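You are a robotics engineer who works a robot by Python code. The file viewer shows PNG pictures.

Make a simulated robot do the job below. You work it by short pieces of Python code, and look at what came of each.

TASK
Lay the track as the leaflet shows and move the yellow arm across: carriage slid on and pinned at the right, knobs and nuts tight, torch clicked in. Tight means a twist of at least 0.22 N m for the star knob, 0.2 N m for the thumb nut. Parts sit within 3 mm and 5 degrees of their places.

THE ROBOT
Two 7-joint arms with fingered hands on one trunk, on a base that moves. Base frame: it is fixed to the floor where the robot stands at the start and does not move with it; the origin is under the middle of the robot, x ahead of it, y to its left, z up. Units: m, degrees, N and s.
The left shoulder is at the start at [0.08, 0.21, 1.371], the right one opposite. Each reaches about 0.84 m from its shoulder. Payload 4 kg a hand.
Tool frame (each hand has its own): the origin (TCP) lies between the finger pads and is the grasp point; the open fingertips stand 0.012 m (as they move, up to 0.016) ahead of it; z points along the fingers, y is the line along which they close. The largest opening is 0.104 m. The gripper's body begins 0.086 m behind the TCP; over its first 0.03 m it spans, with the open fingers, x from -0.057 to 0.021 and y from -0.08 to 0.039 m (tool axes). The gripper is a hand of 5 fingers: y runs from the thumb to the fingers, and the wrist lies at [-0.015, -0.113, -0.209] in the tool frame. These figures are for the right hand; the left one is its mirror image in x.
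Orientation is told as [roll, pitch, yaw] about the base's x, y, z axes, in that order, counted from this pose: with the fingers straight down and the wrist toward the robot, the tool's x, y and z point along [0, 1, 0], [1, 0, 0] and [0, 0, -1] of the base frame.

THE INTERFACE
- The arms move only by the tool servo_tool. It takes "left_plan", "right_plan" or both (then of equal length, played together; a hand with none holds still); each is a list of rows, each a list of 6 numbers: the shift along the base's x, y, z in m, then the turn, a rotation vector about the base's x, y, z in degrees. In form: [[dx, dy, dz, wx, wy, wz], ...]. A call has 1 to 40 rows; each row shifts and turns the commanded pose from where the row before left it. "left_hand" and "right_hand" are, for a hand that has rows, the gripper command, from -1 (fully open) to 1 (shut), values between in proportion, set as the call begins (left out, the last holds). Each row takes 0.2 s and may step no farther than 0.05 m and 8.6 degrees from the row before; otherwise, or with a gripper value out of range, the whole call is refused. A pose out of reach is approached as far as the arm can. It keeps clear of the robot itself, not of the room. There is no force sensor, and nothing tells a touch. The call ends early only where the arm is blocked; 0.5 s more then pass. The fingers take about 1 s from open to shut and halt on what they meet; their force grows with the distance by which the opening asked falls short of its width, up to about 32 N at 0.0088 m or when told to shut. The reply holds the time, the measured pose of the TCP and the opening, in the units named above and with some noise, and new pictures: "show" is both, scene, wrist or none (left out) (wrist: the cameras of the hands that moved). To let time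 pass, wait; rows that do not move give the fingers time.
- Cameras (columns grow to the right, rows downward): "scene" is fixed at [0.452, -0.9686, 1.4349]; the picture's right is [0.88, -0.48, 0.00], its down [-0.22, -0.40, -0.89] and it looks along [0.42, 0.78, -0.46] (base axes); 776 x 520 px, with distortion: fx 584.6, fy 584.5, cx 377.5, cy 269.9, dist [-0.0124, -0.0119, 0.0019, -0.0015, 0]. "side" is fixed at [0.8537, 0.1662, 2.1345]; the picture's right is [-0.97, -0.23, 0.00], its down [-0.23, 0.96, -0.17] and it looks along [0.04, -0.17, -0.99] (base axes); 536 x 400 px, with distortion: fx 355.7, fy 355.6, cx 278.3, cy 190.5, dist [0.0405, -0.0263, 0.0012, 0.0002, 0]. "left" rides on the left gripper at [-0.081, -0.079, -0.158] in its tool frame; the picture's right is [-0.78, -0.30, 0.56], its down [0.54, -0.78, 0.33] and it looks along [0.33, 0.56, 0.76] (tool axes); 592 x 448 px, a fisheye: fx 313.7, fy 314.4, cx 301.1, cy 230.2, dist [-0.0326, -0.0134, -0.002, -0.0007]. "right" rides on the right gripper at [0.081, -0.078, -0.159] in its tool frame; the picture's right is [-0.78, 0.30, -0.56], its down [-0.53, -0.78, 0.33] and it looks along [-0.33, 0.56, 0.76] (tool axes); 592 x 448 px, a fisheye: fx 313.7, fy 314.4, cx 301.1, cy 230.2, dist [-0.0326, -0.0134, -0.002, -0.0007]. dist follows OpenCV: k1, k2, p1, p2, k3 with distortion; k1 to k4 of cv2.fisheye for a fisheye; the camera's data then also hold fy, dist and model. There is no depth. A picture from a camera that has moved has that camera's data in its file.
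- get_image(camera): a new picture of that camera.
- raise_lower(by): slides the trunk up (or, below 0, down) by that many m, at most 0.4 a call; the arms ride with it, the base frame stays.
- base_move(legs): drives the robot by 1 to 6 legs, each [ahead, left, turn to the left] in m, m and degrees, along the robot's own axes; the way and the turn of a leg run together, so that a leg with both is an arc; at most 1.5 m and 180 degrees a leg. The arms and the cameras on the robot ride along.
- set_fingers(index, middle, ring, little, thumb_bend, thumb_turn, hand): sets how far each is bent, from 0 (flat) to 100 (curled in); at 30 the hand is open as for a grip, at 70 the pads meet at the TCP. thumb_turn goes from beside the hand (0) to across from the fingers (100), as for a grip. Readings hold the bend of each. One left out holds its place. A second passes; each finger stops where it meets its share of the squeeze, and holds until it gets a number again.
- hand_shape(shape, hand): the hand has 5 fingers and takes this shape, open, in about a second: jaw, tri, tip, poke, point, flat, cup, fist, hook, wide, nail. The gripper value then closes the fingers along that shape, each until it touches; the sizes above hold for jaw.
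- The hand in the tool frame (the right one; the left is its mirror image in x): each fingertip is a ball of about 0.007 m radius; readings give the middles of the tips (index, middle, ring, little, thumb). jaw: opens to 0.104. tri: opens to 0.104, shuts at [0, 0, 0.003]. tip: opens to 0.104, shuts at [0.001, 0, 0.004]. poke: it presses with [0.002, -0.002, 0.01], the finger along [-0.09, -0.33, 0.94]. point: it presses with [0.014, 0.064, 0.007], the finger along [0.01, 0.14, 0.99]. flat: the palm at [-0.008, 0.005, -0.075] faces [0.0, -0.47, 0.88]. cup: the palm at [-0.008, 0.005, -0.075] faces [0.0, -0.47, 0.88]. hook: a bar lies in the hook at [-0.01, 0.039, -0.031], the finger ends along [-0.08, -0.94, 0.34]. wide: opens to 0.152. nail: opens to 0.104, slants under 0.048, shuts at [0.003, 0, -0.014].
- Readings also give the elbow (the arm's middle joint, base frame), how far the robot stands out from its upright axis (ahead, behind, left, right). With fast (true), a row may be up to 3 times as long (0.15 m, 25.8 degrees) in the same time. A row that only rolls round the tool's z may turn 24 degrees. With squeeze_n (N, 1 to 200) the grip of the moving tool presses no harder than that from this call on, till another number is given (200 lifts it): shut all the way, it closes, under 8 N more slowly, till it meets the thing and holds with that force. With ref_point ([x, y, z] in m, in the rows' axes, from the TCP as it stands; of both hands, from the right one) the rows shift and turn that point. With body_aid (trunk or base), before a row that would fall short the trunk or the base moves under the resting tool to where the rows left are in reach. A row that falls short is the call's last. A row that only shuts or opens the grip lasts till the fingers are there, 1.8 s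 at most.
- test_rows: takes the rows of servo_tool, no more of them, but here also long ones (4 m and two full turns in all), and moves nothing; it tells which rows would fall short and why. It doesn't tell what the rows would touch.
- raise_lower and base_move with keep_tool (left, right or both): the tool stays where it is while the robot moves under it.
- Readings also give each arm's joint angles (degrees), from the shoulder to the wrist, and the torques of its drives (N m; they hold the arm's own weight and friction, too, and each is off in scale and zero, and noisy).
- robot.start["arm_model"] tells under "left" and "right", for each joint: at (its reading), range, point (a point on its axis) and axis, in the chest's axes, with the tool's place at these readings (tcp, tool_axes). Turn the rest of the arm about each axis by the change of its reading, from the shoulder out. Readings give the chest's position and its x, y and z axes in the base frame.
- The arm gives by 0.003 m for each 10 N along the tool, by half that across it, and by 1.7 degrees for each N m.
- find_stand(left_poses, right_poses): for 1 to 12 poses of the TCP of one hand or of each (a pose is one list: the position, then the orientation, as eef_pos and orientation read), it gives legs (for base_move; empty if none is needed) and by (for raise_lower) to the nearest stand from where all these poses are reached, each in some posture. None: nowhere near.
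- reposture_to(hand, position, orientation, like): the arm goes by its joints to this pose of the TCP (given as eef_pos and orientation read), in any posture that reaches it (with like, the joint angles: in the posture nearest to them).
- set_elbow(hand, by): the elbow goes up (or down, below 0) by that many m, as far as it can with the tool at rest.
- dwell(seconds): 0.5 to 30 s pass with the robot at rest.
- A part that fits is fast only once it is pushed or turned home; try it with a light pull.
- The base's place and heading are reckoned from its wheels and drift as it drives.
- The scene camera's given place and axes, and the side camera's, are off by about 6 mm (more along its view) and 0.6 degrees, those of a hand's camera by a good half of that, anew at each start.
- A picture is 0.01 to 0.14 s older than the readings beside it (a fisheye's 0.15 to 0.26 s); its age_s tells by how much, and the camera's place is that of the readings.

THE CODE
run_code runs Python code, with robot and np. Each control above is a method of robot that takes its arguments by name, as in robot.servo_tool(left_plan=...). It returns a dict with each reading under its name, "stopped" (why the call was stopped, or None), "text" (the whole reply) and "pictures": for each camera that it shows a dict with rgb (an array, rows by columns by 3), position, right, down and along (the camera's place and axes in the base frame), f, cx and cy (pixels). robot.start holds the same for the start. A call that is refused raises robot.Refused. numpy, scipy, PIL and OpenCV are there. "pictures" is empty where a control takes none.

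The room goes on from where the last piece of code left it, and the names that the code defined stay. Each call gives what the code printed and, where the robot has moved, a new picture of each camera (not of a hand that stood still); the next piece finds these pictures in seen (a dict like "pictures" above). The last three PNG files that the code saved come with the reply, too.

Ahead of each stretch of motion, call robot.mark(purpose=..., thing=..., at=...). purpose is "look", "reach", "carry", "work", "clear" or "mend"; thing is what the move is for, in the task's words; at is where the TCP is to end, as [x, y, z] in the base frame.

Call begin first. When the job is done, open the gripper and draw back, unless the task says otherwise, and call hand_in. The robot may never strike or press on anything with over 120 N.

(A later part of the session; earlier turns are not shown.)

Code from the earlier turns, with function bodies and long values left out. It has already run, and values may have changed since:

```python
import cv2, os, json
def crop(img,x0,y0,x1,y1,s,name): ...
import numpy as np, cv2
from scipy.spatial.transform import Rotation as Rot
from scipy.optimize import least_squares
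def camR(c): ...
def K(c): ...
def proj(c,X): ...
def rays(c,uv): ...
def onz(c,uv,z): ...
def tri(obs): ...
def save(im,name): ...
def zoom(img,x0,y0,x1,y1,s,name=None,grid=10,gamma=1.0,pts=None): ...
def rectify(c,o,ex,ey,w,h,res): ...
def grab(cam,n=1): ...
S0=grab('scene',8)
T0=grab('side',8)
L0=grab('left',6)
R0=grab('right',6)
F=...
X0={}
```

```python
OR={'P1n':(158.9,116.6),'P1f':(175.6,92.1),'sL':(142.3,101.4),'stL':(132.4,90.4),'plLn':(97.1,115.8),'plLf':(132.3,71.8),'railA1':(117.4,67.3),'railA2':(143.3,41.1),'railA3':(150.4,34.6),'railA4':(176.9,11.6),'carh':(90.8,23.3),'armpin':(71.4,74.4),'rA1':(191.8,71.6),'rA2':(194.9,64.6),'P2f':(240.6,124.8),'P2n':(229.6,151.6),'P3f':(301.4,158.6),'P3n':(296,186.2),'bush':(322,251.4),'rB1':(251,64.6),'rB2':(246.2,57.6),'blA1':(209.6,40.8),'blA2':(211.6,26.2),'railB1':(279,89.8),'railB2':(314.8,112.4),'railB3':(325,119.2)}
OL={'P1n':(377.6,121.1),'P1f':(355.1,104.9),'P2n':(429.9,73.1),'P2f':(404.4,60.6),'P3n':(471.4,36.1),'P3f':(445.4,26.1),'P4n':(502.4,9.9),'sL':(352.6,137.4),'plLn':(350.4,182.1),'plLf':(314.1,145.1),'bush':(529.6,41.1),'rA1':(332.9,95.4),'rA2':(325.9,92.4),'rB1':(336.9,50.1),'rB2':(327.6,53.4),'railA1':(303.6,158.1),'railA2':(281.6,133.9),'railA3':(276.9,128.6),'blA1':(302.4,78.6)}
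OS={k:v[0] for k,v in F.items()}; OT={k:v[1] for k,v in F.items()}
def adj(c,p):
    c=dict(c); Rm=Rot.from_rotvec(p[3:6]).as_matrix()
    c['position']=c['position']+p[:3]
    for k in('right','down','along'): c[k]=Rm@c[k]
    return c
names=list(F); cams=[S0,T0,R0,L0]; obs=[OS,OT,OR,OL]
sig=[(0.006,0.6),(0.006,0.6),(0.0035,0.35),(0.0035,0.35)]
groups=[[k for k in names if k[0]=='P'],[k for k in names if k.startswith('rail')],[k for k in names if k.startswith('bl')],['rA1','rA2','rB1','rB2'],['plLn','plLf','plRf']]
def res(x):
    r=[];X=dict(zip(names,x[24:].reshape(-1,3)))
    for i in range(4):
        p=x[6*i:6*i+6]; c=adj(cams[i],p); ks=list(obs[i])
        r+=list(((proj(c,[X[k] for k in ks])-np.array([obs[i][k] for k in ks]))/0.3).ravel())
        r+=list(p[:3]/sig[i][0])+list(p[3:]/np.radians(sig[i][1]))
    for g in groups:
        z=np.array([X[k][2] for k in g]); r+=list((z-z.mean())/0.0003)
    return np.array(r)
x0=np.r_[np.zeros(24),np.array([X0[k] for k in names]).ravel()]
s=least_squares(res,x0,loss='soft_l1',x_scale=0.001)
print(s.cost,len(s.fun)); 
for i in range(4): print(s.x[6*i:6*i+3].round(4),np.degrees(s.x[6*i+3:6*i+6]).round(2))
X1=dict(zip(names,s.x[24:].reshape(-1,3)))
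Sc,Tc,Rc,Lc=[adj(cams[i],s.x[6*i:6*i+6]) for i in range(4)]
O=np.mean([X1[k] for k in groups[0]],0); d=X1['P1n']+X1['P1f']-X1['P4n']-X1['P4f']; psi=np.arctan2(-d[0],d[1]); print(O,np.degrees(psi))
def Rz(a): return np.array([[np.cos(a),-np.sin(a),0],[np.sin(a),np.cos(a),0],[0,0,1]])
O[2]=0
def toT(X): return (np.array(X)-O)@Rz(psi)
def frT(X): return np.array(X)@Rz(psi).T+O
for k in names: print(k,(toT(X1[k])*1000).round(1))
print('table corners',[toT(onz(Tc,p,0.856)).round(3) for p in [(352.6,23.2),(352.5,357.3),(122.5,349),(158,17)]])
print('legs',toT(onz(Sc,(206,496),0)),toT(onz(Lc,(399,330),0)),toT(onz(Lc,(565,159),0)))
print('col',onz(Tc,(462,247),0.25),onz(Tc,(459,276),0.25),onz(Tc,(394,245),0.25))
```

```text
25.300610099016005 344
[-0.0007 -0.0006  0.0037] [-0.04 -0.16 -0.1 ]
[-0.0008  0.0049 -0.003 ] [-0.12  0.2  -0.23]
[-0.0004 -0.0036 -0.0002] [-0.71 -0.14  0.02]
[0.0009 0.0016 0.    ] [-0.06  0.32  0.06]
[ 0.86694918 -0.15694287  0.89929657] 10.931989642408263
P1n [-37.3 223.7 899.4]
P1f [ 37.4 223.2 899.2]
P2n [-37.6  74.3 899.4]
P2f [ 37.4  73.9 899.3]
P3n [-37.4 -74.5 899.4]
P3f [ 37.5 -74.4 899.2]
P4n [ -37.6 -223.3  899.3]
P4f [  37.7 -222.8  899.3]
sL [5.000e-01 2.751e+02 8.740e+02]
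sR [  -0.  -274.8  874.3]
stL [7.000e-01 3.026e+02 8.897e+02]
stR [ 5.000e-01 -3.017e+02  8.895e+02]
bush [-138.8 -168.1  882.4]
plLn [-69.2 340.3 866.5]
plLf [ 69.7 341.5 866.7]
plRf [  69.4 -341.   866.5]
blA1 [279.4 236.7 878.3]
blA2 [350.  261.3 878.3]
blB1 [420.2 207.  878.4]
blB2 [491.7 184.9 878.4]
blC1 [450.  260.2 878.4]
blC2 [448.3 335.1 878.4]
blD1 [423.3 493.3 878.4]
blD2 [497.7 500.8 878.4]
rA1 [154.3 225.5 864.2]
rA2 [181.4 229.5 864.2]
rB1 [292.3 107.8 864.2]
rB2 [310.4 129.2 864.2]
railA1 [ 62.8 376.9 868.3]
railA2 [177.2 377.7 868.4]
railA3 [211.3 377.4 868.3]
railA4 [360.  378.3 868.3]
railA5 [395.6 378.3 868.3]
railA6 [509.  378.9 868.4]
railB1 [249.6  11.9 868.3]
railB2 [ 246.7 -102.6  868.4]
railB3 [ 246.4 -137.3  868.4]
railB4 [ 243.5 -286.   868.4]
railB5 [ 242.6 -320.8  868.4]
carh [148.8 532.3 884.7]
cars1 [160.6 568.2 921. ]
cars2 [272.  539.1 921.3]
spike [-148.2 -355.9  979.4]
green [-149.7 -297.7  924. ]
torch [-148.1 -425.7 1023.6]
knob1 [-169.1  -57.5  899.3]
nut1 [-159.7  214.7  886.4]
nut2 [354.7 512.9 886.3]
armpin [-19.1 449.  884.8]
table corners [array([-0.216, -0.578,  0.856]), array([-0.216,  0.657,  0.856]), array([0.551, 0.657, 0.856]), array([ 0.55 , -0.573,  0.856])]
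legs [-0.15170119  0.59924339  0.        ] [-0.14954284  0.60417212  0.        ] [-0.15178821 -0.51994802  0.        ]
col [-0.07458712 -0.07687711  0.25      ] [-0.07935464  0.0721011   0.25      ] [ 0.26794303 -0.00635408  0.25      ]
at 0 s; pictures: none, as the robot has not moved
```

```python
np.set_printoptions(suppress=True,precision=4,linewidth=170)
def tt(a,b):
    X,e=tri([(Sc,a),(Tc,b)]); return (toT(X)*1000).round(1),e
print('ring top',tt((158.5,176),(346,319)))
print('elbow cap',tt((240,162.5),(282.5,309)))
print('shoulder cap',tt((227.8,210),(295.5,303.5)))
print('cweight corner',tt((255.5,152.5),(266.8,311)))
print('leaflet TL',tt((517.5,139.3),(143.6,148.8)),'TR',tt((724.5,188.7),(151.3,19.7)),'BL',tt((464,269),(211,168.8)),'BR',tt((652,352),(214,63)))
print('stand',tt((229,248.5),(307,283)),tt((258,239.5),(283.8,282)))
for n,p,z in [('knob2',(175.2,181.7),.899),('rk1a',(295.5,273.4),.866),('rk1b',(332,270.7),.866),('rk2a',(206.8,286.3),.866),('rk2b',(170,285),.866),('rk3a',(179.8,324.6),.866),('rk3b',(142,331.7),.866),('carh2',(203,327.4),.885),('c1',(208.4,296.2),.885),('c2',(250.6,308.8),.885),('c3',(239.6,346.8),.885),('c4',(196.6,333.4),.885),('armpin2',(294.3,326.8),.885),('bar1a',(232.8,179.5),.868),('bar1b',(262.4,180.6),.868),('bar2a',(237.7,97.6),.868),('bar2b',(266.3,98.6),.868)]:
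    print(n,(toT(onz(Tc,p,z))*1000).round(1))
def toTcam(c):
    c=dict(c); c['position']=toT(c['position'])
    for k in('right','down','along'): c[k]=c[k]@Rz(psi)
    return c
im=rectify(toTcam(Tc),[0.56,0.67,0.875],[0,-1,0],[-1,0,0],1.26,0.8,0.001); save(im,'a.png')
kin=r'''
AM=robot.start['arm_model']
R0T=np.array([[0,1,0],[1,0,0],[0,0,-1.]]).T
def rv(ax,deg): 
    ax=np.array(ax,float); return Rot.from_rotvec(ax/np.linalg.norm(ax)*np.radians(deg)).as_matrix()
def ori2R(o): return Rot.from_euler('xyz',o,degrees=True).as_matrix()@R0T
def R2ori(R): return Rot.from_matrix(R@R0T.T).as_euler('xyz',degrees=True)
_AM={h:dict(at=np.array(m['at']),rng=np.array(m['range']),pt=np.array(m['point']),ax=np.array(m['axis'])/np.linalg.norm(m['axis'],axis=1)[:,None],tcp=np.array(m['tcp']),R=Rot.from_matrix(np.array(m['tool_axes']).T).as_matrix()) for h,m in AM.items()}
def _rod(a,t):
    c,s=np.cos(t),np.sin(t);x,y,z=a;C=1-c
    return np.array([[c+x*x*C,x*y*C-z*s,x*z*C+y*s],[y*x*C+z*s,c+y*y*C,y*z*C-x*s],[z*x*C-y*s,z*y*C+x*s,c+z*z*C]])
def fk(h,q):
    m=_AM[h];R=np.eye(3);t=np.zeros(3);pts=np.zeros((7,3));axs=np.zeros((7,3))
    for i in range(7):
        pts[i]=R@m['pt'][i]+t;axs[i]=R@m['ax'][i]
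        Ri=_rod(m['ax'][i],np.radians(q[i]-m['at'][i]))
        t=t+R@(m['pt'][i]-Ri@m['pt'][i]);R=R@Ri
    return R@m['tcp']+t,R@m['R'],pts,axs
def jac(p,pts,axs): return np.vstack([np.cross(axs,p-pts).T,axs.T])
def ik(h,p,R,q0,it=60,null=0.0):
    m=_AM[h];q=np.array(q0,float);lo=m['rng'][:,0];hi=m['rng'][:,1]
    for i in range(it):
        pp,RR,pts,axs=fk(h,q)
        e=np.r_[p-pp,0.25*Rot.from_matrix(R@RR.T).as_rotvec()]
        if np.abs(e).max()<1e-4 and (i>5 or null==0): break
        J=jac(pp,pts,axs);J[3:]*=0.25
        w=np.ones(7)
        for k in range(2):
            Jw=J*w; dq=w*(Jw.T@np.linalg.solve(Jw@Jw.T+1e-4*np.eye(6),e))
            bad=((q>=hi-1e-6)&(dq>0))|((q<=lo+1e-6)&(dq<0))
            if not bad.any(): break
            w[bad]=0
        dq=np.degrees(dq);dq*=min(1,15/ (np.abs(dq).max()+1e-9))
        q=np.clip(q+dq,lo,hi)
    return q,np.abs(e).max()
def swivels(h,p,R,angs=np.arange(-30,151,10)):
    """analytic-ish: for each elbow swivel angle (0 = straight down, + = outward) give q"""
    m=_AM[h];S=m['pt'][1];wl=m['R'].T@(m['pt'][5]-m['tcp']);W=p+R@wl
    d=np.linalg.norm(W-S)
    if d>0.6005 or d<0.172: return []
    n=(W-S)/d;dn=np.array([0,0,-1.]);dn=dn-n*(n@dn);dn/=np.linalg.norm(dn)
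    out=np.cross(n,dn)*(1 if h=='left' else -1)
    r=np.sqrt(max(0.3005**2-d*d/4,0));res=[]
    a7=R@(m['R'].T@m['ax'][6]);a7=a7*np.sign(a7@(p-W))
    for a in angs:
        E=(S+W)/2+r*(np.cos(np.radians(a))*dn+np.sin(np.radians(a))*out)
        f=(W-E)/0.3005
        res.append((a,E,W,np.degrees(np.arccos(np.clip(f@a7,-1,1)))))
    return res
'''
open('kin.py','w').write(kin); exec(kin)
for h in('left','right'):
    for q in [robot.start[h+'_joint angles'],[0,0,0,2,0,0,0],[0,0,0,90,0,0,0],[0,90,0,2,0,-90,0]]:
        p,R,pts,axs=fk(h,q); print(h,q,p,R2ori(R).round(1),pts[3],pts[5])
```

```text
ring top (array([-158.2,  505.2, 1046. ]), [array([-0.2, -0. ]), array([-0.2, -0.1])])
elbow cap (array([  25.4,  485.5, 1045. ]), [array([0.4, 0. ]), array([0.2, 0.1])])
shoulder cap (array([-18.5, 482.9, 940.2]), [array([0.7, 0. ]), array([0.4, 0.2])])
cweight corner (array([  70.2,  490.7, 1059.3]), [array([0.6, 0. ]), array([0.4, 0.2])])
leaflet TL (array([ 449.6,   38.8, 1120.3]), [array([-0. ,  0.1]), array([-0., -0.])]) TR (array([ 466.6, -377.9, 1120.4]), [array([-0.5,  0.4]), array([-0.2, -0.3])]) BL (array([301.1,  31.2, 861.4]), [array([-0.3,  0.1]), array([-0.1, -0.1])]) BR (array([ 318. , -386.2,  862.9]), [array([-1. ,  0.4]), array([-0.3, -0.4])])
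stand (array([-57.1, 422. , 874.9]), [array([-0.5,  0. ]), array([-0.3, -0.2])]) (array([ 20.2, 422.8, 875. ]), [array([0.5, 0. ]), array([0.3, 0.2])])
knob2 [415.3  91.5 899. ]
rk1a [-18.5 392.6 866. ]
rk1b [-144.6  378.7  866. ]
rk2a [284.7 446.3 866. ]
rk2b [410.6 446.  866. ]
rk3a [365.6 572.9 866. ]
rk3b [489.2 598.9 866. ]
carh2 [283.7 575.6 885. ]
c1 [273.3 476.3 885. ]
c2 [129.5 511.9 885. ]
c3 [159.4 631.4 885. ]
c4 [303.3 594.8 885. ]
armpin2 [-18.2 563.4 885. ]
bar1a [217.9  69.8 868. ]
bar1b [110.6  69.8 868. ]
bar2a [ 217.6 -245.4  868. ]
bar2b [ 109.8 -245.7  868. ]
left [-4.1, 29.9, -1.1, 121.1, -2.9, -114.0, 3.2] [ 0.45    0.1725 -0.2058] [ 0.  -0.2  0. ] [ 0.209   0.2012 -0.2694] [0.3356 0.1874 0.0029]
left [0, 0, 0, 2, 0, 0, 0] [ 0.062   0.1951 -0.8354] [-0.  34.9 -0. ] [ 0.0573  0.2102 -0.2998] [ 0.0885  0.2102 -0.5988]
left [0, 0, 0, 90, 0, 0, 0] [ 0.5927  0.1953 -0.3138] [ -0.  -53.1   0. ] [ 0.0573  0.2102 -0.2998] [ 0.3572  0.2103 -0.279 ]
left [0, 90, 0, 2, 0, -90, 0] [ 0.649   0.1952 -0.2244] [-0.  34.9 -0. ] [ 0.3765  0.2103 -0.019 ] [0.6755 0.2103 0.0122]
right [26.3, 49.5, -41.8, 107.7, 22.7, -107.2, 29.4] [ 0.5093 -0.1594 -0.1837] [ 0.  -0.2 -0.2] [ 0.2669 -0.3185 -0.2053] [ 0.3952 -0.1742  0.0251]
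right [0, 0, 0, 2, 0, 0, 0] [ 0.062  -0.1949 -0.8352] [-0.  34.9 -0. ] [ 0.0573 -0.2098 -0.2997] [ 0.0885 -0.2099 -0.5987]
right [0, 0, 0, 90, 0, 0, 0] [ 0.5926 -0.1949 -0.3136] [ -0.  -53.1   0. ] [ 0.0573 -0.2098 -0.2997] [ 0.3572 -0.2098 -0.279 ]
right [0, 90, 0, 2, 0, -90, 0] [ 0.649  -0.1948 -0.2242] [-0.  34.9 -0. ] [ 0.3765 -0.2097 -0.0189] [ 0.6755 -0.2097  0.0123]
at 0 s; pictures: a.png
```

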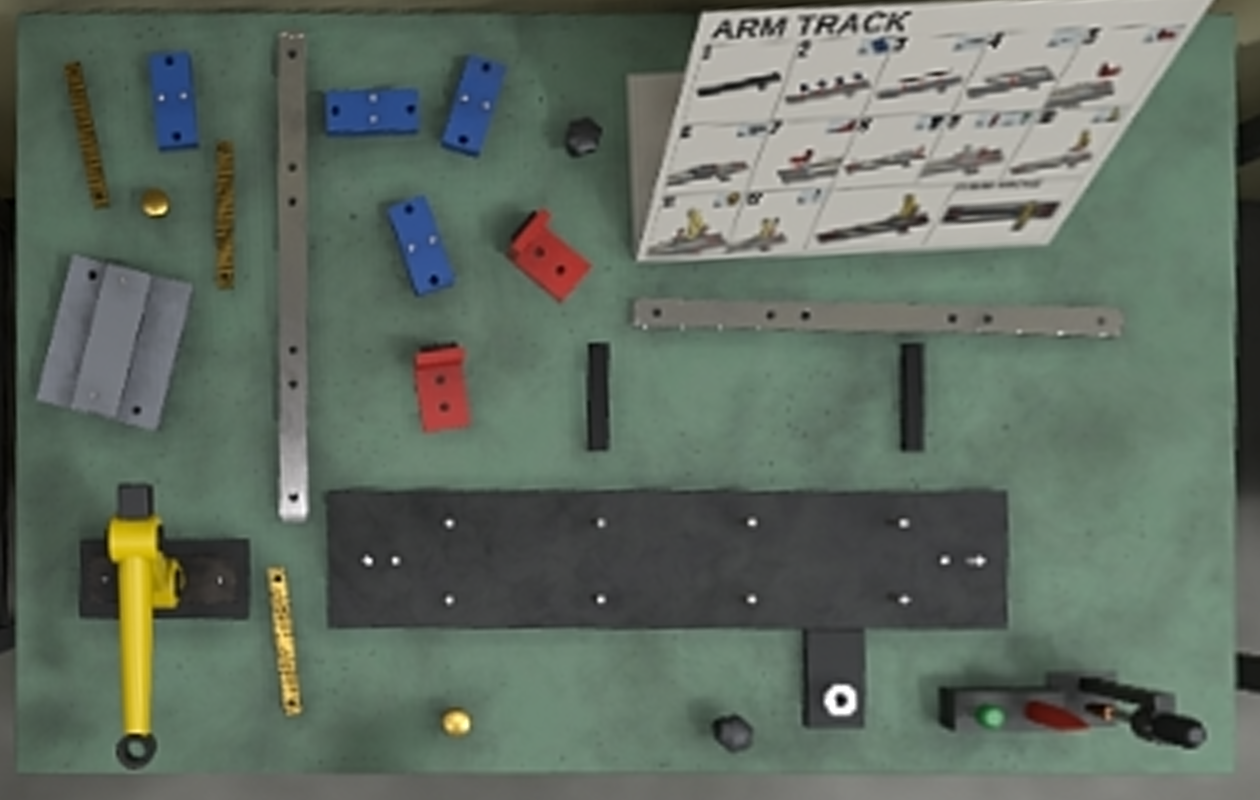

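```python
for h in('left','right'):
    p,R,pts,axs=fk(h,np.zeros(7)); print(h,p,R,pts,axs,sep='\n')
r=robot.test_rows(left_plan=[[0.1,0,-0.25,0,0,0],[0,0,0,0,0,-90]]); print(r)
r=robot.test_rows(left_plan=[[-0.2,0,-0.28,0,0,0],[-0.1,0,0,0,0,0],[0,-0.1,0,0,0,0]]); print(r)
```

```text
left
[ 0.0433  0.1951 -0.8352]
[[ 0.0001  0.8001 -0.5998]
 [ 1.     -0.0001 -0.    ]
 [-0.0001 -0.5998 -0.8001]]
[[ 0.0763  0.2103  0.0702]
 [ 0.0765  0.2103  0.0002]
 [ 0.0767  0.2103 -0.0898]
 [ 0.0573  0.2102 -0.2998]
 [ 0.0775  0.2102 -0.3957]
 [ 0.078   0.2102 -0.5997]
 [ 0.0782  0.2102 -0.6697]]
[[-0.0026  0.0002  1.    ]
 [-0.     -1.      0.0002]
 [-0.0025  0.0002  1.    ]
 [ 0.     -1.      0.0002]
 [-0.0026  0.0002  1.    ]
 [ 0.     -1.      0.0002]
 [-0.0025  0.0001  1.    ]]
right
[ 0.0434 -0.1949 -0.835 ]
[[ 0.0001  0.8002 -0.5998]
 [ 1.     -0.0003 -0.0002]
 [-0.0004 -0.5998 -0.8002]]
[[ 0.0763 -0.2097  0.0703]
 [ 0.0765 -0.2097  0.0003]
 [ 0.0767 -0.2097 -0.0896]
 [ 0.0573 -0.2098 -0.2997]
 [ 0.0775 -0.2098 -0.3957]
 [ 0.078  -0.2099 -0.5996]
 [ 0.0783 -0.2099 -0.6696]]
[[ 0.0026 -0.0002 -1.    ]
 [-0.     -1.      0.0003]
 [ 0.0025 -0.0002 -1.    ]
 [-0.0001 -1.      0.0002]
 [ 0.0024 -0.0002 -1.    ]
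 [-0.0002 -1.      0.0003]
 [ 0.0025 -0.0003 -1.    ]]
{'stopped': None, 'text': 'every row is in reach\nleft fingertips at the last pose, as now bent (base frame): [[0.549, 0.114, 0.91], [0.566, 0.113, 0.909], [0.583, 0.112, 0.913], [0.598, 0.115, 0.932], [0.555, 0.231, 0.911]]', 'every row is in reach': '', 'left fingertips at the last pose, as now bent (base frame)': [[0.549, 0.114, 0.91], [0.566, 0.113, 0.909], [0.583, 0.112, 0.913], [0.598, 0.115, 0.932], [0.555, 0.231, 0.911]], 'pictures': {}}
{'stopped': None, 'text': 'every row is in reach\nleft fingertips at the last pose, as now bent (base frame): [[0.213, 0.066, 0.88], [0.214, 0.083, 0.879], [0.215, 0.1, 0.883], [0.212, 0.115, 0.902], [0.096, 0.072, 0.881]]', 'every row is in reach': '', 'left fingertips at the last pose, as now bent (base frame)': [[0.213, 0.066, 0.88], [0.214, 0.083, 0.879], [0.215, 0.1, 0.883], [0.212, 0.115, 0.902], [0.096, 0.072, 0.881]], 'pictures': {}}
at 0 s; pictures: scene, side
```

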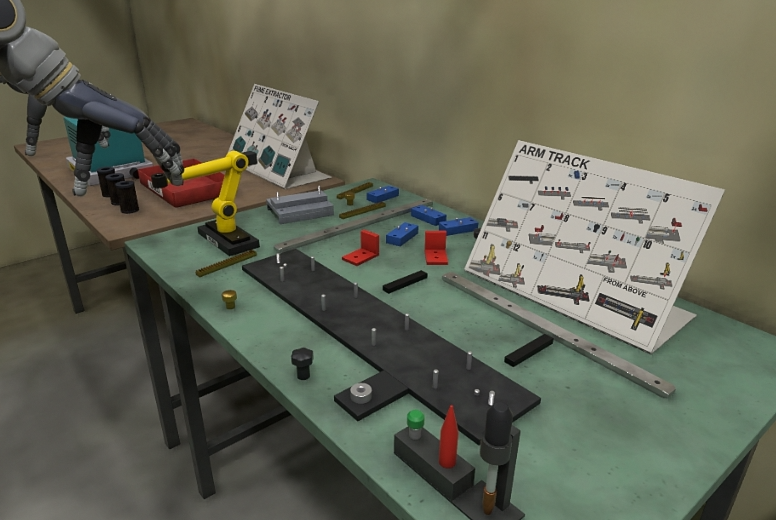

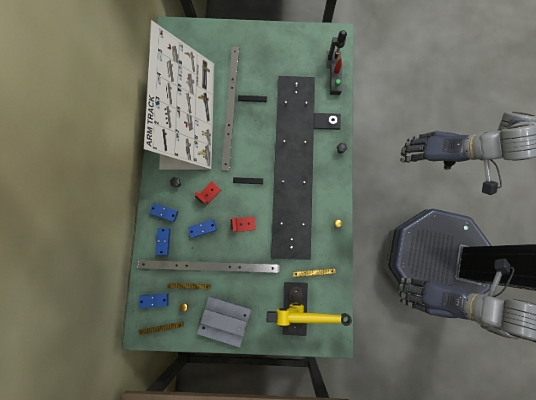

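```python
kin2=r'''
LIM=np.array([[-107,107],[-66,124],[-147,147],[2,147],[-164,164],[-115,115],[-172,172.]])
RT0=np.array([[0,1,0],[0.8,0,-0.6],[-0.6,0,-0.8]]).T
def Rz(a): return np.array([[np.cos(a),-np.sin(a),0],[np.sin(a),np.cos(a),0],[0,0,1]])
def Ry(a): return np.array([[np.cos(a),0,np.sin(a)],[0,1,0],[-np.sin(a),0,np.cos(a)]])
def Rx(a): return np.array([[1,0,0],[0,np.cos(a),-np.sin(a)],[0,np.sin(a),np.cos(a)]])
_E0=np.array([-0.02,0,-0.3]);_F0=np.array([0.02,0,-0.3])
_q4=np.arange(7.7,150,0.25);_d4=np.array([np.linalg.norm(_E0+Ry(-np.radians(q))@_F0) for q in _q4])
_q4b=np.arange(-7.6,150,0.25);_d4b=np.array([np.linalg.norm(_E0+Ry(-np.radians(q))@_F0) for q in _q4b])
def zyz(M):
    b=np.arccos(np.clip(M[:,2,2],-1,1));a=np.arctan2(M[:,1,2],M[:,0,2]);c=np.arctan2(M[:,2,1],-M[:,2,0])
    s1=np.stack([a,-b,c],1);s2=np.stack([a+np.pi,b,c+np.pi],1)
    w=lambda x:np.degrees((x+np.pi)%(2*np.pi)-np.pi)
    return w(s1),w(s2)
def wristof(h,p,R): return p+R@np.array([0.015 if h=='left' else -0.015,-0.113,-0.209])
def aik(h,p,R,stand,sw=np.arange(-40,171,10.),neg6=True):
    """stand=(x,y,heading deg,chest z) in the frame of p. returns q, margin, E, W, S per swivel"""
    sg=1 if h=='left' else -1
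    Rb=Rz(np.radians(stand[2]));Sw=np.array([stand[0],stand[1],stand[3]])+Rb@np.array([0.08,0.21*sg,0])
    Ww=wristof(h,p,R);W=Rb.T@(Ww-Sw);d=np.linalg.norm(W)
    if d>0.599 or d<_d4b[-12]: return None
    i0=np.argmax(_d4b);q4=np.interp(-d,-_d4b[i0:],_q4b[i0:])
    R4=Ry(-np.radians(q4));Wl=_E0+R4@_F0;nl=Wl/np.linalg.norm(Wl);el=_E0-nl*(nl@_E0);r=np.linalg.norm(el);el/=r
    Bl=np.stack([nl,el,np.cross(nl,el)],1)
    n=W/d;ref=np.array([-0.5,0,-1.]);dn=ref-n*(n@ref);dn/=np.linalg.norm(dn);out=np.cross(n,dn)*sg
    a=np.radians(sw)[:,None];e=np.cos(a)*dn+np.sin(a)*out
    B=np.stack([np.tile(n,(len(sw),1)),e,np.cross(n,e)],2);M=B@Bl.T
    E=Sw+(M@_E0)@Rb.T
    N=np.transpose(M@R4,(0,2,1))@(Rb.T@R@RT0.T)
    best=None
    for A in zyz(M):
        for C in (zyz(N)[:1] if neg6 else zyz(N)):
            q=np.c_[A[:,0]*sg,A[:,1],A[:,2]*sg,np.full(len(sw),q4),C[:,0]*sg,C[:,1],C[:,2]*sg]
            mm=np.minimum(q-LIM[:,0],LIM[:,1]-q);mm[:,3]=np.minimum(147-q4,q4*1.0);m=mm.min(1)
            if best is None: best=[q,m]
            else:
                k=m>best[1];best[0]=np.where(k[:,None],q,best[0]);best[1]=np.where(k,m,best[1])
    return dict(q=best[0],m=best[1],E=E,W=Ww,S=Sw,d=d,sw=sw)
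def toolR(yaw,tilt=0,pitch=0):
    """yaw about z; tilt about the tool's y (fingers swing toward +tool x); pitch about tool x (fingers swing toward +tool y)"""
    return Rz(np.radians(yaw))@R0T@Ry(np.radians(tilt))@Rx(np.radians(-pitch))
'''
open('kin2.py','w').write(kin2); exec(kin2)
for h in('left','right'):
    s_=aik(h,np.array(robot.start[h+'_eef_pos']),toolR(0),(0,0,0,1.3705))
    for i in range(len(s_['sw'])): print(h,s_['sw'][i],s_['q'][i].round(0),s_['m'][i].round(0),s_['E'][i].round(3))
    print(robot.start[h+'_joint angles'],robot.start[h+'_elbow'])
print(toolR(-90,30),toolR(0,0,20))
```

```text
left -40.0 [ -55.   50.   61.  120.  -36. -101.  -33.] 14.0 [0.195 0.016 1.172]
left -30.0 [ -48.   43.   52.  120.  -30. -105.  -26.] 10.0 [0.199 0.053 1.143]
left -20.0 [ -39.   37.   40.  120.  -22. -109.  -18.] 6.0 [0.202 0.095 1.121]
left -10.0 [ -26.   32.   24.  120.  -14. -112.   -9.] 3.0 [0.207 0.14  1.107]
left 0.0 [ -10.   30.    5.  120.   -6. -113.    0.] 2.0 [0.211 0.186 1.101]
left 10.0 [   8.   31.  -15.  120.    3. -114.   10.] 1.0 [0.215 0.233 1.103]
left 20.0 [  22.   34.  -32.  120.   12. -112.   19.] 3.0 [0.219 0.279 1.113]
left 30.0 [  34.   40.  -46.  120.   20. -110.   28.] 5.0 [0.223 0.322 1.131]
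left 40.0 [  42.   47.  -57.  120.   28. -106.   36.] 9.0 [0.226 0.362 1.156]
left 50.0 [  47.   54.  -65.  120.   34. -102.   44.] 13.0 [0.229 0.396 1.188]
left 60.0 [ 51.  62. -72. 120.  41. -97.  51.] 18.0 [0.232 0.425 1.225]
left 70.0 [ 53.  71. -78. 120.  46. -91.  57.] 24.0 [0.234 0.447 1.267]
left 80.0 [ 54.  79. -84. 120.  51. -84.  63.] 27.0 [0.235 0.461 1.312]
left 90.0 [ 55.  88. -89. 120.  55. -77.  68.] 27.0 [0.235 0.467 1.359]
left 100.0 [ 55.  97. -94. 120.  58. -70.  73.] 27.0 [0.235 0.465 1.406]
left 110.0 [ 54. 105. -99. 120.  62. -63.  78.] 19.0 [0.234 0.455 1.452]
left 120.0 [  52.  114. -104.  120.   64.  -55.   83.] 10.0 [0.232 0.437 1.495]
left 130.0 [  49.  122. -111.  120.   66.  -47.   88.] 2.0 [0.23  0.412 1.535]
left 140.0 [  45.  130. -118.  120.   67.  -39.   93.] -6.0 [0.227 0.38  1.57 ]
left 150.0 [  38.  137. -128.  120.   68.  -31.   98.] -13.0 [0.224 0.343 1.599]
left 160.0 [  29.  143. -140.  120.   66.  -23.  106.] -19.0 [0.22  0.302 1.62 ]
left 170.0 [  16.  148. -156.  120.   59.  -15.  118.] -24.0 [0.216 0.257 1.635]
[-4.1, 29.9, -1.1, 121.1, -2.9, -114.0, 3.2] [0.2117, 0.2007, 1.1011]
right -40.0 [-47.  57.  54. 107. -39. -98. -29.] 17.0 [ 0.235 -0.018  1.199]
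right -30.0 [ -41.   51.   45.  107.  -32. -102.  -23.] 13.0 [ 0.241 -0.052  1.171]
right -20.0 [ -33.   46.   33.  107.  -24. -106.  -15.] 9.0 [ 0.247 -0.091  1.151]
right -10.0 [ -22.   43.   20.  107.  -16. -109.   -7.] 6.0 [ 0.252 -0.132  1.137]
right 0.0 [ -10.   41.    5.  107.   -7. -110.    1.] 5.0 [ 0.258 -0.175  1.13 ]
right 10.0 [   2.   41.  -10.  107.    2. -111.    9.] 4.0 [ 0.263 -0.219  1.132]
right 20.0 [  13.   44.  -25.  107.   11. -110.   18.] 5.0 [ 0.267 -0.262  1.141]
right 30.0 [  23.   48.  -37.  107.   19. -108.   26.] 7.0 [ 0.27  -0.303  1.157]
right 40.0 [  30.   53.  -48.  107.   28. -105.   34.] 10.0 [ 0.273 -0.34   1.18 ]
right 50.0 [  36.   60.  -57.  107.   35. -100.   41.] 15.0 [ 0.274 -0.373  1.209]
right 60.0 [ 41.  67. -65. 107.  42. -95.  47.] 20.0 [ 0.275 -0.401  1.244]
right 70.0 [ 44.  74. -72. 107.  48. -90.  53.] 25.0 [ 0.274 -0.422  1.282]
right 80.0 [ 46.  82. -79. 107.  54. -83.  58.] 32.0 [ 0.273 -0.436  1.324]
right 90.0 [ 47.  90. -85. 107.  59. -77.  62.] 34.0 [ 0.271 -0.442  1.367]
right 100.0 [ 47.  98. -91. 107.  64. -70.  66.] 26.0 [ 0.268 -0.441  1.411]
right 110.0 [ 47. 106. -97. 107.  68. -62.  70.] 18.0 [ 0.263 -0.433  1.454]
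right 120.0 [  45.  114. -103.  107.   73.  -55.   73.] 10.0 [ 0.259 -0.417  1.495]
right 130.0 [  42.  121. -111.  107.   77.  -47.   76.] 3.0 [ 0.254 -0.394  1.533]
right 140.0 [  38.  129. -119.  107.   81.  -39.   78.] -5.0 [ 0.248 -0.366  1.565]
right 150.0 [  32.  135. -129.  107.   86.  -31.   79.] -11.0 [ 0.242 -0.331  1.593]
right 160.0 [  24.  141. -141.  107.   92.  -23.   80.] -17.0 [ 0.237 -0.293  1.613]
right 170.0 [  12.  145. -156.  107.  100.  -15.   77.] -21.0 [ 0.231 -0.252  1.627]
[26.3, 49.5, -41.8, 107.7, 22.7, -107.2, 29.4] [0.2682, -0.3192, 1.1636]
[[ 0.866  0.     0.5  ]
 [ 0.    -1.     0.   ]
 [ 0.5    0.    -0.866]] [[ 0.      0.9397  0.342 ]
 [ 1.      0.      0.    ]
 [ 0.      0.342  -0.9397]]
at 0 s; pictures: none, as the robot has not moved
```

```python
def seg(a,b,n): return np.linspace(a,b,n)
def yellow(u,v,dz=0):
    pts=np.vstack([seg([u-0.14,v,1.043+dz],[u+0.075,v,1.045+dz],10),seg([u,v,0.9+dz],[u+0.044,v,1.045+dz],6)])
    return np.c_[pts,np.full(len(pts),0.024)]
def leaf():
    BL,BR,TL,TR=map(np.array,([.301,.031,.861],[.318,-.386,.862],[.45,.039,1.12],[.467,-.378,1.12]))
    pts=np.vstack([seg(BL+(TL-BL)*t,BR+(TR-BR)*t,16) for t in np.linspace(0,1,12)])
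    return np.c_[pts,np.full(len(pts),0.004)]
OBS={'yellow':yellow(-0.0186,0.506),'leaf':leaf(),'torch':np.c_[seg([-.148,-.426,.88],[-.148,-.426,1.01],5),np.full(5,.02)],'spike':np.c_[seg([-.148,-.356,.88],[-.148,-.356,.972],4),np.full(4,.009)]}
def segd(A,B,Pn):
    A=np.atleast_2d(A);B=np.atleast_2d(B);A,B=np.broadcast_arrays(A,B);D=B-A
    t=np.clip(np.einsum('npk,nk->np',Pn[None,:,:3]-A[:,None],D)/(D*D).sum(1)[:,None],0,1)
    return (np.linalg.norm(A[:,None]+t[...,None]*D[:,None]-Pn[None,:,:3],axis=2)-Pn[None,:,3]).min(1)
def handcaps(h,p,R):
    s=-1 if h=='left' else 1;T=lambda v:p+R@np.array([v[0]*s,v[1],v[2]])
    return [(T([-.015,-.113,-.209]),T([-.015,-.05,-.125]),.048),(T([-.015,-.04,-.112]),T([-.018,.015,-.075]),.04),(T([.081,-.078,-.159]),T([.085,-.09,-.175]),.022),(T([.081,-.085,-.17]),T([-.015,-.085,-.17]),.008)]
def clear(h,p,R,s_,Pn):
    c=np.minimum(segd(s_['S'],s_['E'],Pn)-.06,segd(s_['E'],s_['W'],Pn)-.055)
    c=np.minimum(c,s_['E'][:,2]-.06-.91)
    ch=min(segd(a,b,Pn)[0]-r for a,b,r in handcaps(h,p,R))
    return np.minimum(c,ch)
def trunkd(s_,stand):
    Rb=Rz(np.radians(stand[2]));c=np.array([stand[0],stand[1],stand[3]])
    d=[]
    for t in(0,.5,1):
        X=((s_['E']*(1-t)+s_['W']*t)-c)@Rb
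        q=np.abs(X-[-.04,0,-.3])-[.13,.13,.45]; d.append(np.linalg.norm(np.maximum(q,0),axis=1)-.055)
    return np.min(d,0)
def score(h,p,R,stand,Pn,swmax=80,detail=False):
    s_=aik(h,np.array(p,float),R,stand,np.arange(0,swmax+1,10.))
    if s_ is None: return -50 if not detail else None
    c=clear(h,np.array(p,float),R,s_,Pn);tk=trunkd(s_,stand)
    sc=np.minimum(np.minimum(s_['m'],c*1000/2),tk*1000)
    sc=np.minimum(sc,(0.597-s_['d'])*1000)
    i=np.argmax(sc)
    if detail: return dict(sc=sc[i].round(0),sw=s_['sw'][i],q=s_['q'][i].round(0),d=round(s_['d'],3),clr=c[i].round(3),tk=tk[i].round(3),E=s_['E'][i].round(2),ok=[int(a) for a in s_['sw'][sc>5]])
    return sc[i]
def baseok(st):
    Rb=Rz(np.radians(st[2]))[:2,:2];col=np.array([[-.075,.085],[-.075,-.085],[-.25,.085],[-.25,-.085]])@Rb.T+st[:2]
    if col[:,0].max()>-.216-.04: return False
    for leg in[(-.15,.602),(-.15,-.52),(-.15,.76)]:
        if np.hypot(st[0]-leg[0],st[1]-leg[1])<.295+.03+.02: return False
    return True
Pn=np.vstack(list(OBS.values()))
picks={'A':(.3147,.249,19.2),'B':(.456,.196,-17.2),'C':(.449,.298,91.3),'D':(.4605,.497,5.8),'k1':(-.0815,.3856,6.3),'k2':(.3477,.446,0),'k3':(.4274,.586,11.9)}
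import itertools,time
t=time.time();out=[]
for ub,vb,hd,cz in itertools.product([-.27,-.31,-.35],[.05,.15,.25],[-45,-30,-15,0],[1.23,1.3,1.37]):
    st=np.array([ub,vb,hd,cz])
    if not baseok(st): continue
    row={}
    for k in 'ABD':
        u,v,d=picks[k]
        row[k]=[score('left',[u,v,.87],toolR(d-90,a),st,Pn) for a in(0,20)]
    row['C']=[score('left',[.449,.298,.87],toolR(1.3,a),st,Pn) for a in(0,20)]
    for v in(.225,.075,-.075,-.225): row[v]=[score('left',[0,v,.88],toolR(-90,a),st,Pn) for a in(0,20)]
    best=max(min(max(min(row[k][i],row[v][i]) for i in(0,1)) for k,v in zip('ABCD',pm)) for pm in itertools.permutations((.225,.075,-.075,-.225)))
    out.append((best,st,row))
out.sort(key=lambda x:-x[0]);print(time.time()-t)
for b,st,row in out[:15]: print(round(b),st,{k:[int(x) for x in v] for k,v in row.items()})
```

```text
1.9492063522338867
5 [ -0.27   0.25 -45.     1.3 ] {'A': [15, 11], 'B': [-50, 40], 'D': [-50, 18], 'C': [27, 37], 0.225: [5, 3], 0.075: [14, 8], -0.075: [48, 46], -0.225: [57, 58]}
4 [ -0.27   0.25 -30.     1.3 ] {'A': [36, 26], 'B': [-50, 15], 'D': [-50, 18], 'C': [41, 43], 0.225: [3, 3], 0.075: [13, 13], -0.075: [55, 52], -0.225: [36, 39]}
-1 [ -0.31   0.25 -45.     1.23] {'A': [18, 13], 'B': [-50, 33], 'D': [-50, 13], 'C': [30, 35], 0.225: [-1, 0], 0.075: [15, 17], -0.075: [47, 42], -0.225: [60, 52]}
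-2 [ -0.31   0.25 -30.     1.23] {'A': [23, 12], 'B': [-50, 0], 'D': [-50, 6], 'C': [19, 23], 0.225: [-3, 4], 0.075: [-6, -2], -0.075: [47, 41], -0.225: [42, 48]}
-3 [ -0.27   0.25 -45.     1.23] {'A': [12, 9], 'B': [7, 34], 'D': [-50, 12], 'C': [25, 36], 0.225: [-3, -2], 0.075: [18, 16], -0.075: [44, 37], -0.225: [58, 49]}
-5 [ -0.27   0.25 -30.     1.23] {'A': [26, 18], 'B': [-50, 32], 'D': [-50, 25], 'C': [22, 24], 0.225: [-5, -8], 0.075: [4, 12], -0.075: [45, 37], -0.225: [46, 50]}
-50 [ -0.27   0.05 -45.     1.23] {'A': [18, 18], 'B': [-50, 27], 'D': [-50, -50], 'C': [17, 20], 0.225: [-2, -18], 0.075: [5, -13], -0.075: [11, 9], -0.225: [34, 33]}
-50 [ -0.27   0.05 -45.     1.3 ] {'A': [26, 33], 'B': [-50, 19], 'D': [-50, -50], 'C': [21, 23], 0.225: [0, -12], 0.075: [10, -4], -0.075: [23, 14], -0.225: [41, 38]}
-50 [ -0.27   0.05 -45.     1.37] {'A': [27, 37], 'B': [-50, -50], 'D': [-50, -50], 'C': [23, 26], 0.225: [8, -3], 0.075: [14, 4], -0.075: [35, 14], -0.225: [39, 32]}
-50 [ -0.27   0.05 -30.     1.23] {'A': [18, 11], 'B': [-50, 28], 'D': [-50, -50], 'C': [26, 34], 0.225: [14, -5], 0.075: [9, 4], -0.075: [20, 16], -0.225: [44, 35]}
-50 [ -0.27   0.05 -30.     1.3 ] {'A': [26, 31], 'B': [-50, 5], 'D': [-50, -50], 'C': [39, 42], 0.225: [21, 2], 0.075: [21, 10], -0.075: [28, 27], -0.225: [53, 46]}
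-50 [ -0.27   0.05 -30.     1.37] {'A': [33, 31], 'B': [-50, -50], 'D': [-50, -50], 'C': [47, 48], 0.225: [22, 10], 0.075: [28, 15], -0.075: [41, 32], -0.225: [62, 58]}
-50 [ -0.27   0.05 -15.     1.23] {'A': [19, 13], 'B': [-50, -50], 'D': [-50, -50], 'C': [25, 33], 0.225: [20, 13], 0.075: [6, 8], -0.075: [31, 25], -0.225: [41, 33]}
-50 [ -0.27   0.05 -15.     1.3 ] {'A': [35, 27], 'B': [-50, -50], 'D': [-50, -50], 'C': [48, 48], 0.225: [24, 18], 0.075: [26, 21], -0.075: [36, 23], -0.225: [58, 55]}
-50 [ -0.27   0.05 -15.     1.37] {'A': [45, 52], 'B': [-50, -50], 'D': [-50, -50], 'C': [34, 34], 0.225: [31, 21], 0.075: [39, 27], -0.075: [30, 17], -0.225: [69, 65]}
at 0 s; pictures: none, as the robot has not moved
```

```python
for st in [(-.42,.12,-11,1.37),(-.38,.12,-11,1.37),(-.38,.16,-11,1.37),(-.38,.16,-25,1.37),(-.40,.14,-25,1.37),(-.42,.14,-30,1.37),(-.42,.18,-30,1.37),(-.42,.14,-30,1.32)]:
    st=np.array(st);print(st)
    for a in(0,15):
        print(' pick',a,score('left',[.3147,.249,.87],toolR(19.2-90,a),st,Pn,detail=True))
        print(' put ',a,score('left',[0,.225,.90],toolR(-90,a),st,Pn,detail=True))
ps=[robot.get_image(camera='left')['pictures']['left'] for i in range(8)]
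print(np.array([np.r_[p['position'],p['along'],p['right']] for p in ps]))
print(os.listdir('pics')[:20]); print(open('now.json').read()[:600])
```

```text
[ -0.42   0.12 -11.     1.37]
 pick 0 None
 put  0 {'sc': np.float64(29.0), 'sw': np.float64(80.0), 'q': array([  67.,   61., -118.,   86.,   98.,  -43.,  -69.]), 'd': np.float64(0.411), 'clr': np.float64(0.063), 'tk': np.float64(0.256), 'E': array([-0.17,  0.54,  1.23]), 'ok': [0, 10, 20, 30, 40, 50, 60, 70, 80]}
 pick 15 None
 put  15 {'sc': np.float64(39.0), 'sw': np.float64(10.0), 'q': array([-67., -13.,  71.,  96.,  49., -75., -92.]), 'd': np.float64(0.373), 'clr': np.float64(0.079), 'tk': np.float64(0.086), 'E': array([-0.34,  0.38,  1.08]), 'ok': [0, 10, 20, 30, 40, 50, 60, 70, 80]}
[ -0.38   0.12 -11.     1.37]
 pick 0 None
 put  0 {'sc': np.float64(28.0), 'sw': np.float64(10.0), 'q': array([-79., -13.,  84.,  94.,  49., -87., -83.]), 'd': np.float64(0.381), 'clr': np.float64(0.07), 'tk': np.float64(0.089), 'E': array([-0.28,  0.38,  1.08]), 'ok': [0, 10, 20, 30, 40, 50, 60, 70, 80]}
 pick 15 {'sc': np.float64(15.0), 'sw': np.float64(0.0), 'q': array([ 16.,  49.,  -7.,  21.,  47., -52., -99.]), 'd': np.float64(0.582), 'clr': np.float64(0.108), 'tk': np.float64(0.186), 'E': array([-0.05,  0.33,  1.16]), 'ok': [0, 10, 20, 30, 40, 50, 60, 70, 80]}
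 put  15 {'sc': np.float64(40.0), 'sw': np.float64(10.0), 'q': array([-40., -17.,  45., 102.,  48., -73., -93.]), 'd': np.float64(0.346), 'clr': np.float64(0.08), 'tk': np.float64(0.08), 'E': array([-0.34,  0.38,  1.09]), 'ok': [0, 10, 20, 30, 40, 50, 60, 70, 80]}
[ -0.38   0.16 -11.     1.37]
 pick 0 None
 put  0 {'sc': np.float64(25.0), 'sw': np.float64(0.0), 'q': array([-77.,  -3.,  83.,  94.,  40., -90., -83.]), 'd': np.float64(0.38), 'clr': np.float64(0.076), 'tk': np.float64(0.038), 'E': array([-0.28,  0.37,  1.07]), 'ok': [0, 10, 20, 50, 60, 70, 80]}
 pick 15 {'sc': np.float64(15.0), 'sw': np.float64(0.0), 'q': array([ 11.,  49.,  -5.,  22.,  43., -50., -94.]), 'd': np.float64(0.582), 'clr': np.float64(0.097), 'tk': np.float64(0.178), 'E': array([-0.05,  0.35,  1.16]), 'ok': [0, 10, 20, 30, 40, 50, 60, 70, 80]}
 put  15 {'sc': np.float64(32.0), 'sw': np.float64(10.0), 'q': array([-39., -15.,  37., 102.,  43., -70., -87.]), 'd': np.float64(0.345), 'clr': np.float64(0.063), 'tk': np.float64(0.073), 'E': array([-0.33,  0.41,  1.08]), 'ok': [0, 10, 20, 30, 40, 50, 60, 70, 80]}
[ -0.38   0.16 -25.     1.37]
 pick 0 {'sc': np.float64(8.0), 'sw': np.float64(0.0), 'q': array([ 32.,  53., -14.,  15.,  52., -63., -91.]), 'd': np.float64(0.589), 'clr': np.float64(0.107), 'tk': np.float64(0.218), 'E': array([0.01, 0.35, 1.17]), 'ok': [0, 10, 20, 30, 40, 50, 60, 70, 80]}
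 put  0 {'sc': np.float64(27.0), 'sw': np.float64(0.0), 'q': array([-25., -13.,  46., 101.,  46., -88., -85.]), 'd': np.float64(0.351), 'clr': np.float64(0.076), 'tk': np.float64(0.048), 'E': array([-0.28,  0.37,  1.08]), 'ok': [0, 10, 20, 30, 40, 50, 60, 70, 80]}
 pick 15 {'sc': np.float64(42.0), 'sw': np.float64(0.0), 'q': array([ 36.,  37., -17.,  42.,  47., -56., -89.]), 'd': np.float64(0.546), 'clr': np.float64(0.087), 'tk': np.float64(0.163), 'E': array([-0.06,  0.35,  1.12]), 'ok': [0, 10, 20, 30, 40, 50, 60, 70, 80]}
 put  15 {'sc': np.float64(34.0), 'sw': np.float64(10.0), 'q': array([-21., -27.,  34., 108.,  50., -66., -90.]), 'd': np.float64(0.32), 'clr': np.float64(0.067), 'tk': np.float64(0.068), 'E': array([-0.33,  0.42,  1.11]), 'ok': [0, 10, 20, 30, 40, 50, 60, 70, 80]}
[ -0.4    0.14 -25.     1.37]
 pick 0 None
 put  0 {'sc': np.float64(31.0), 'sw': np.float64(10.0), 'q': array([-53., -19.,  69.,  97.,  54., -84., -82.]), 'd': np.float64(0.366), 'clr': np.float64(0.063), 'tk': np.float64(0.097), 'E': array([-0.28,  0.39,  1.09]), 'ok': [0, 10, 20, 30, 40, 50, 60, 70, 80]}
 pick 15 {'sc': np.float64(33.0), 'sw': np.float64(0.0), 'q': array([ 36.,  43., -17.,  33.,  50., -55., -94.]), 'd': np.float64(0.564), 'clr': np.float64(0.1), 'tk': np.float64(0.185), 'E': array([-0.05,  0.34,  1.14]), 'ok': [0, 10, 20, 30, 40, 50, 60, 70, 80]}
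 put  15 {'sc': np.float64(38.0), 'sw': np.float64(10.0), 'q': array([-27., -24.,  44., 105.,  53., -69., -93.]), 'd': np.float64(0.333), 'clr': np.float64(0.076), 'tk': np.float64(0.075), 'E': array([-0.33,  0.4 ,  1.1 ]), 'ok': [0, 10, 20, 30, 40, 50, 60, 70, 80]}
[ -0.42   0.14 -30.     1.37]
 pick 0 None
 put  0 {'sc': np.float64(31.0), 'sw': np.float64(10.0), 'q': array([-52., -21.,  74.,  96.,  57., -84., -83.]), 'd': np.float64(0.373), 'clr': np.float64(0.066), 'tk': np.float64(0.102), 'E': array([-0.28,  0.39,  1.09]), 'ok': [0, 10, 20, 30, 40, 50, 60, 70, 80]}
 pick 15 {'sc': np.float64(26.0), 'sw': np.float64(0.0), 'q': array([ 43.,  45., -19.,  29.,  54., -55., -97.]), 'd': np.float64(0.571), 'clr': np.float64(0.105), 'tk': np.float64(0.202), 'E': array([-0.05,  0.33,  1.15]), 'ok': [0, 10, 20, 30, 40, 50, 60, 70, 80]}
 put  15 {'sc': np.float64(39.0), 'sw': np.float64(10.0), 'q': array([-27., -26.,  50., 104.,  56., -70., -94.]), 'd': np.float64(0.34), 'clr': np.float64(0.078), 'tk': np.float64(0.075), 'E': array([-0.34,  0.39,  1.1 ]), 'ok': [0, 10, 20, 30, 40, 50, 60, 80]}
[ -0.42   0.18 -30.     1.37]
 pick 0 None
 put  0 {'sc': np.float64(28.0), 'sw': np.float64(0.0), 'q': array([-46., -12.,  68.,  97.,  47., -87., -82.]), 'd': np.float64(0.369), 'clr': np.float64(0.068), 'tk': np.float64(0.06), 'E': array([-0.28,  0.38,  1.08]), 'ok': [0, 10, 20, 30, 40, 50, 60, 70, 80]}
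 pick 15 {'sc': np.float64(29.0), 'sw': np.float64(0.0), 'q': array([ 38.,  44., -17.,  30.,  50., -53., -92.]), 'd': np.float64(0.568), 'clr': np.float64(0.093), 'tk': np.float64(0.193), 'E': array([-0.05,  0.35,  1.14]), 'ok': [0, 10, 20, 30, 40, 50, 60, 70, 80]}
 put  15 {'sc': np.float64(36.0), 'sw': np.float64(0.0), 'q': array([-12., -18.,  34., 105.,  46., -72., -92.]), 'd': np.float64(0.336), 'clr': np.float64(0.078), 'tk': np.float64(0.036), 'E': array([-0.34,  0.39,  1.09]), 'ok': [0, 10, 20, 30, 40, 50, 60, 70, 80]}
[ -0.42   0.14 -30.     1.32]
 pick 0 {'sc': np.float64(3.0), 'sw': np.float64(0.0), 'q': array([ 40.,  61., -17.,  10.,  55., -67., -92.]), 'd': np.float64(0.594), 'clr': np.float64(0.113), 'tk': np.float64(0.252), 'E': array([0.  , 0.33, 1.16]), 'ok': []}
 put  0 {'sc': np.float64(24.0), 'sw': np.float64(10.0), 'q': array([-56., -22.,  81., 103.,  58., -91., -77.]), 'd': np.float64(0.34), 'clr': np.float64(0.053), 'tk': np.float64(0.111), 'E': array([-0.27,  0.4 ,  1.04]), 'ok': [0, 10, 20, 50, 60, 70, 80]}
 pick 15 {'sc': np.float64(41.0), 'sw': np.float64(0.0), 'q': array([ 45.,  44., -21.,  41.,  49., -62., -88.]), 'd': np.float64(0.547), 'clr': np.float64(0.089), 'tk': np.float64(0.199), 'E': array([-0.06,  0.34,  1.09]), 'ok': [0, 10, 20, 30, 40, 50, 60, 70, 80]}
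 put  15 {'sc': np.float64(34.0), 'sw': np.float64(10.0), 'q': array([-30., -26.,  55., 112.,  56., -77., -87.]), 'd': np.float64(0.303), 'clr': np.float64(0.068), 'tk': np.float64(0.081), 'E': array([-0.33,  0.4 ,  1.05]), 'ok': [0, 10, 20, 30, 40, 50, 60]}
[[ 0.3789  0.0902  1.3214  0.5545  0.3345 -0.7619 -0.2956 -0.7766 -0.5561]
 [ 0.3789  0.0902  1.3214  0.5545  0.3345 -0.7619 -0.2956 -0.7766 -0.5561]
 [ 0.3789  0.0902  1.3214  0.5545  0.3345 -0.7619 -0.2956 -0.7766 -0.5561]
 [ 0.3789  0.0902  1.3214  0.5545  0.3345 -0.7619 -0.2956 -0.7766 -0.5561]
 [ 0.3789  0.0902  1.3214  0.5545  0.3345 -0.7619 -0.2956 -0.7766 -0.5561]
 [ 0.3789  0.0902  1.3214  0.5545  0.3345 -0.7619 -0.2956 -0.7766 -0.5561]
 [ 0.3789  0.0902  1.3214  0.5545  0.3345 -0.7619 -0.2956 -0.7766 -0.5561]
 [ 0.3789  0.0902  1.3214  0.5545  0.3345 -0.7619 -0.2956 -0.7766 -0.5561]]
['001_scene.png', '001_right.png', '012_side.png', '028_right.json', '014_side.png', '033_side.png', '011_side.png', '024_left.png', '009_scene.png', '000_scene.png', '034_left.json', '030_right.json', '010_scene.png', '000_left.json', '006_scene.png', '001_right.json', '000_left.png', '009_scene.json', '002_scene.png', '018_side.png']
{"scene": "pics/033_scene", "right": "pics/033_right", "left": "pics/033_left", "side": "pics/033_side"}
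at 0 s; pictures: none, as the robot has not moved
```

```python
import pickle
LOG=[]; st={}
def upd(r):
    global last
    for k,v in r.items():
        if k not in('pictures','text'): st[k]=v
    LOG.append({k:v for k,v in r.items() if k!='pictures'}); last=r
    if r.get('stopped'): print('STOPPED:',r['stopped'])
    return r
upd(robot.start)
def leg_to(xy,hd,cur=None):
    x,y,h=cur if cur is not None else st['robot x, y, heading']
    d=Rz(-np.radians(h))[:2,:2]@(np.array(xy[:2])-[x,y]);th=np.radians(hd-h)
    if abs(th)>1e-6:
        V=np.array([[np.sin(th),-(1-np.cos(th))],[1-np.cos(th),np.sin(th)]])/th;d=np.linalg.solve(V,d)
    return [float(d[0]),float(d[1]),float(hd-h)]
lg=leg_to(frT([-.39,.15,0]),np.degrees(psi)-25);print(lg)
robot.mark(purpose='reach',thing='blue sleeper',at=frT([.3147,.249,.87]).tolist())
r=upd(robot.base_move(legs=[lg]));print(r['text'])
```

```text
[0.462853069775922, -0.024331486812713812, -13.768010357591736]
t: 3.9
left_eef_pos: [0.9394, -0.0236, 1.162]
left_orientation: [0.0, 0.1, -14.2]
left_width: 0.1038
left_shape: jaw
left_bend: [30.0, 30.0, 30.0, 30.0, 30.0, 97.0]
left_fingertips: [[-0.0066, 0.0584, 0.0026], [0.011, 0.0583, 0.0039], [0.0274, 0.0599, 0.0003], [0.0427, 0.057, -0.0186], [0.0003, -0.0583, 0.0023]]
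left_joint angles: [-4.2, 29.9, -1.1, 121.1, -2.9, -114.1, 3.3]
left_joint torques: [0.2, 8.25, -0.24, 2.77, -0.09, 0.82, -0.03]
left_elbow: [0.7077, 0.0654, 1.1]
right_eef_pos: [0.9167, -0.3588, 1.1845]
right_orientation: [0.0, 0.1, -14.1]
right_width: 0.1033
right_shape: jaw
right_bend: [30.0, 30.0, 30.0, 30.0, 30.0, 97.0]
right_fingertips: [[0.0061, 0.0579, 0.0031], [-0.011, 0.0591, 0.0039], [-0.0278, 0.0594, 0.0001], [-0.043, 0.0576, -0.019], [-0.0003, -0.0591, 0.0018]]
right_joint angles: [26.2, 49.5, -41.8, 107.7, 22.8, -107.2, 29.3]
right_joint torques: [-0.31, 11.57, 2.52, 2.71, -0.52, 0.69, 0.08]
right_elbow: [0.6375, -0.4541, 1.1646]
trunk travel left (down, up): [-0.746, 0.094]
robot x, y, heading: [0.4591, -0.0776, -14.1]
stands out: [0.592, 0.27, 0.279, 0.386]
chest position: [0.4601, -0.0785, 1.3709]
chest axes: [[0.9694, -0.2454, -0.003], [0.2454, 0.9694, 0.0002], [0.0029, -0.0009, 1.0]]
at 4 s; pictures: scene, right, left, side
```

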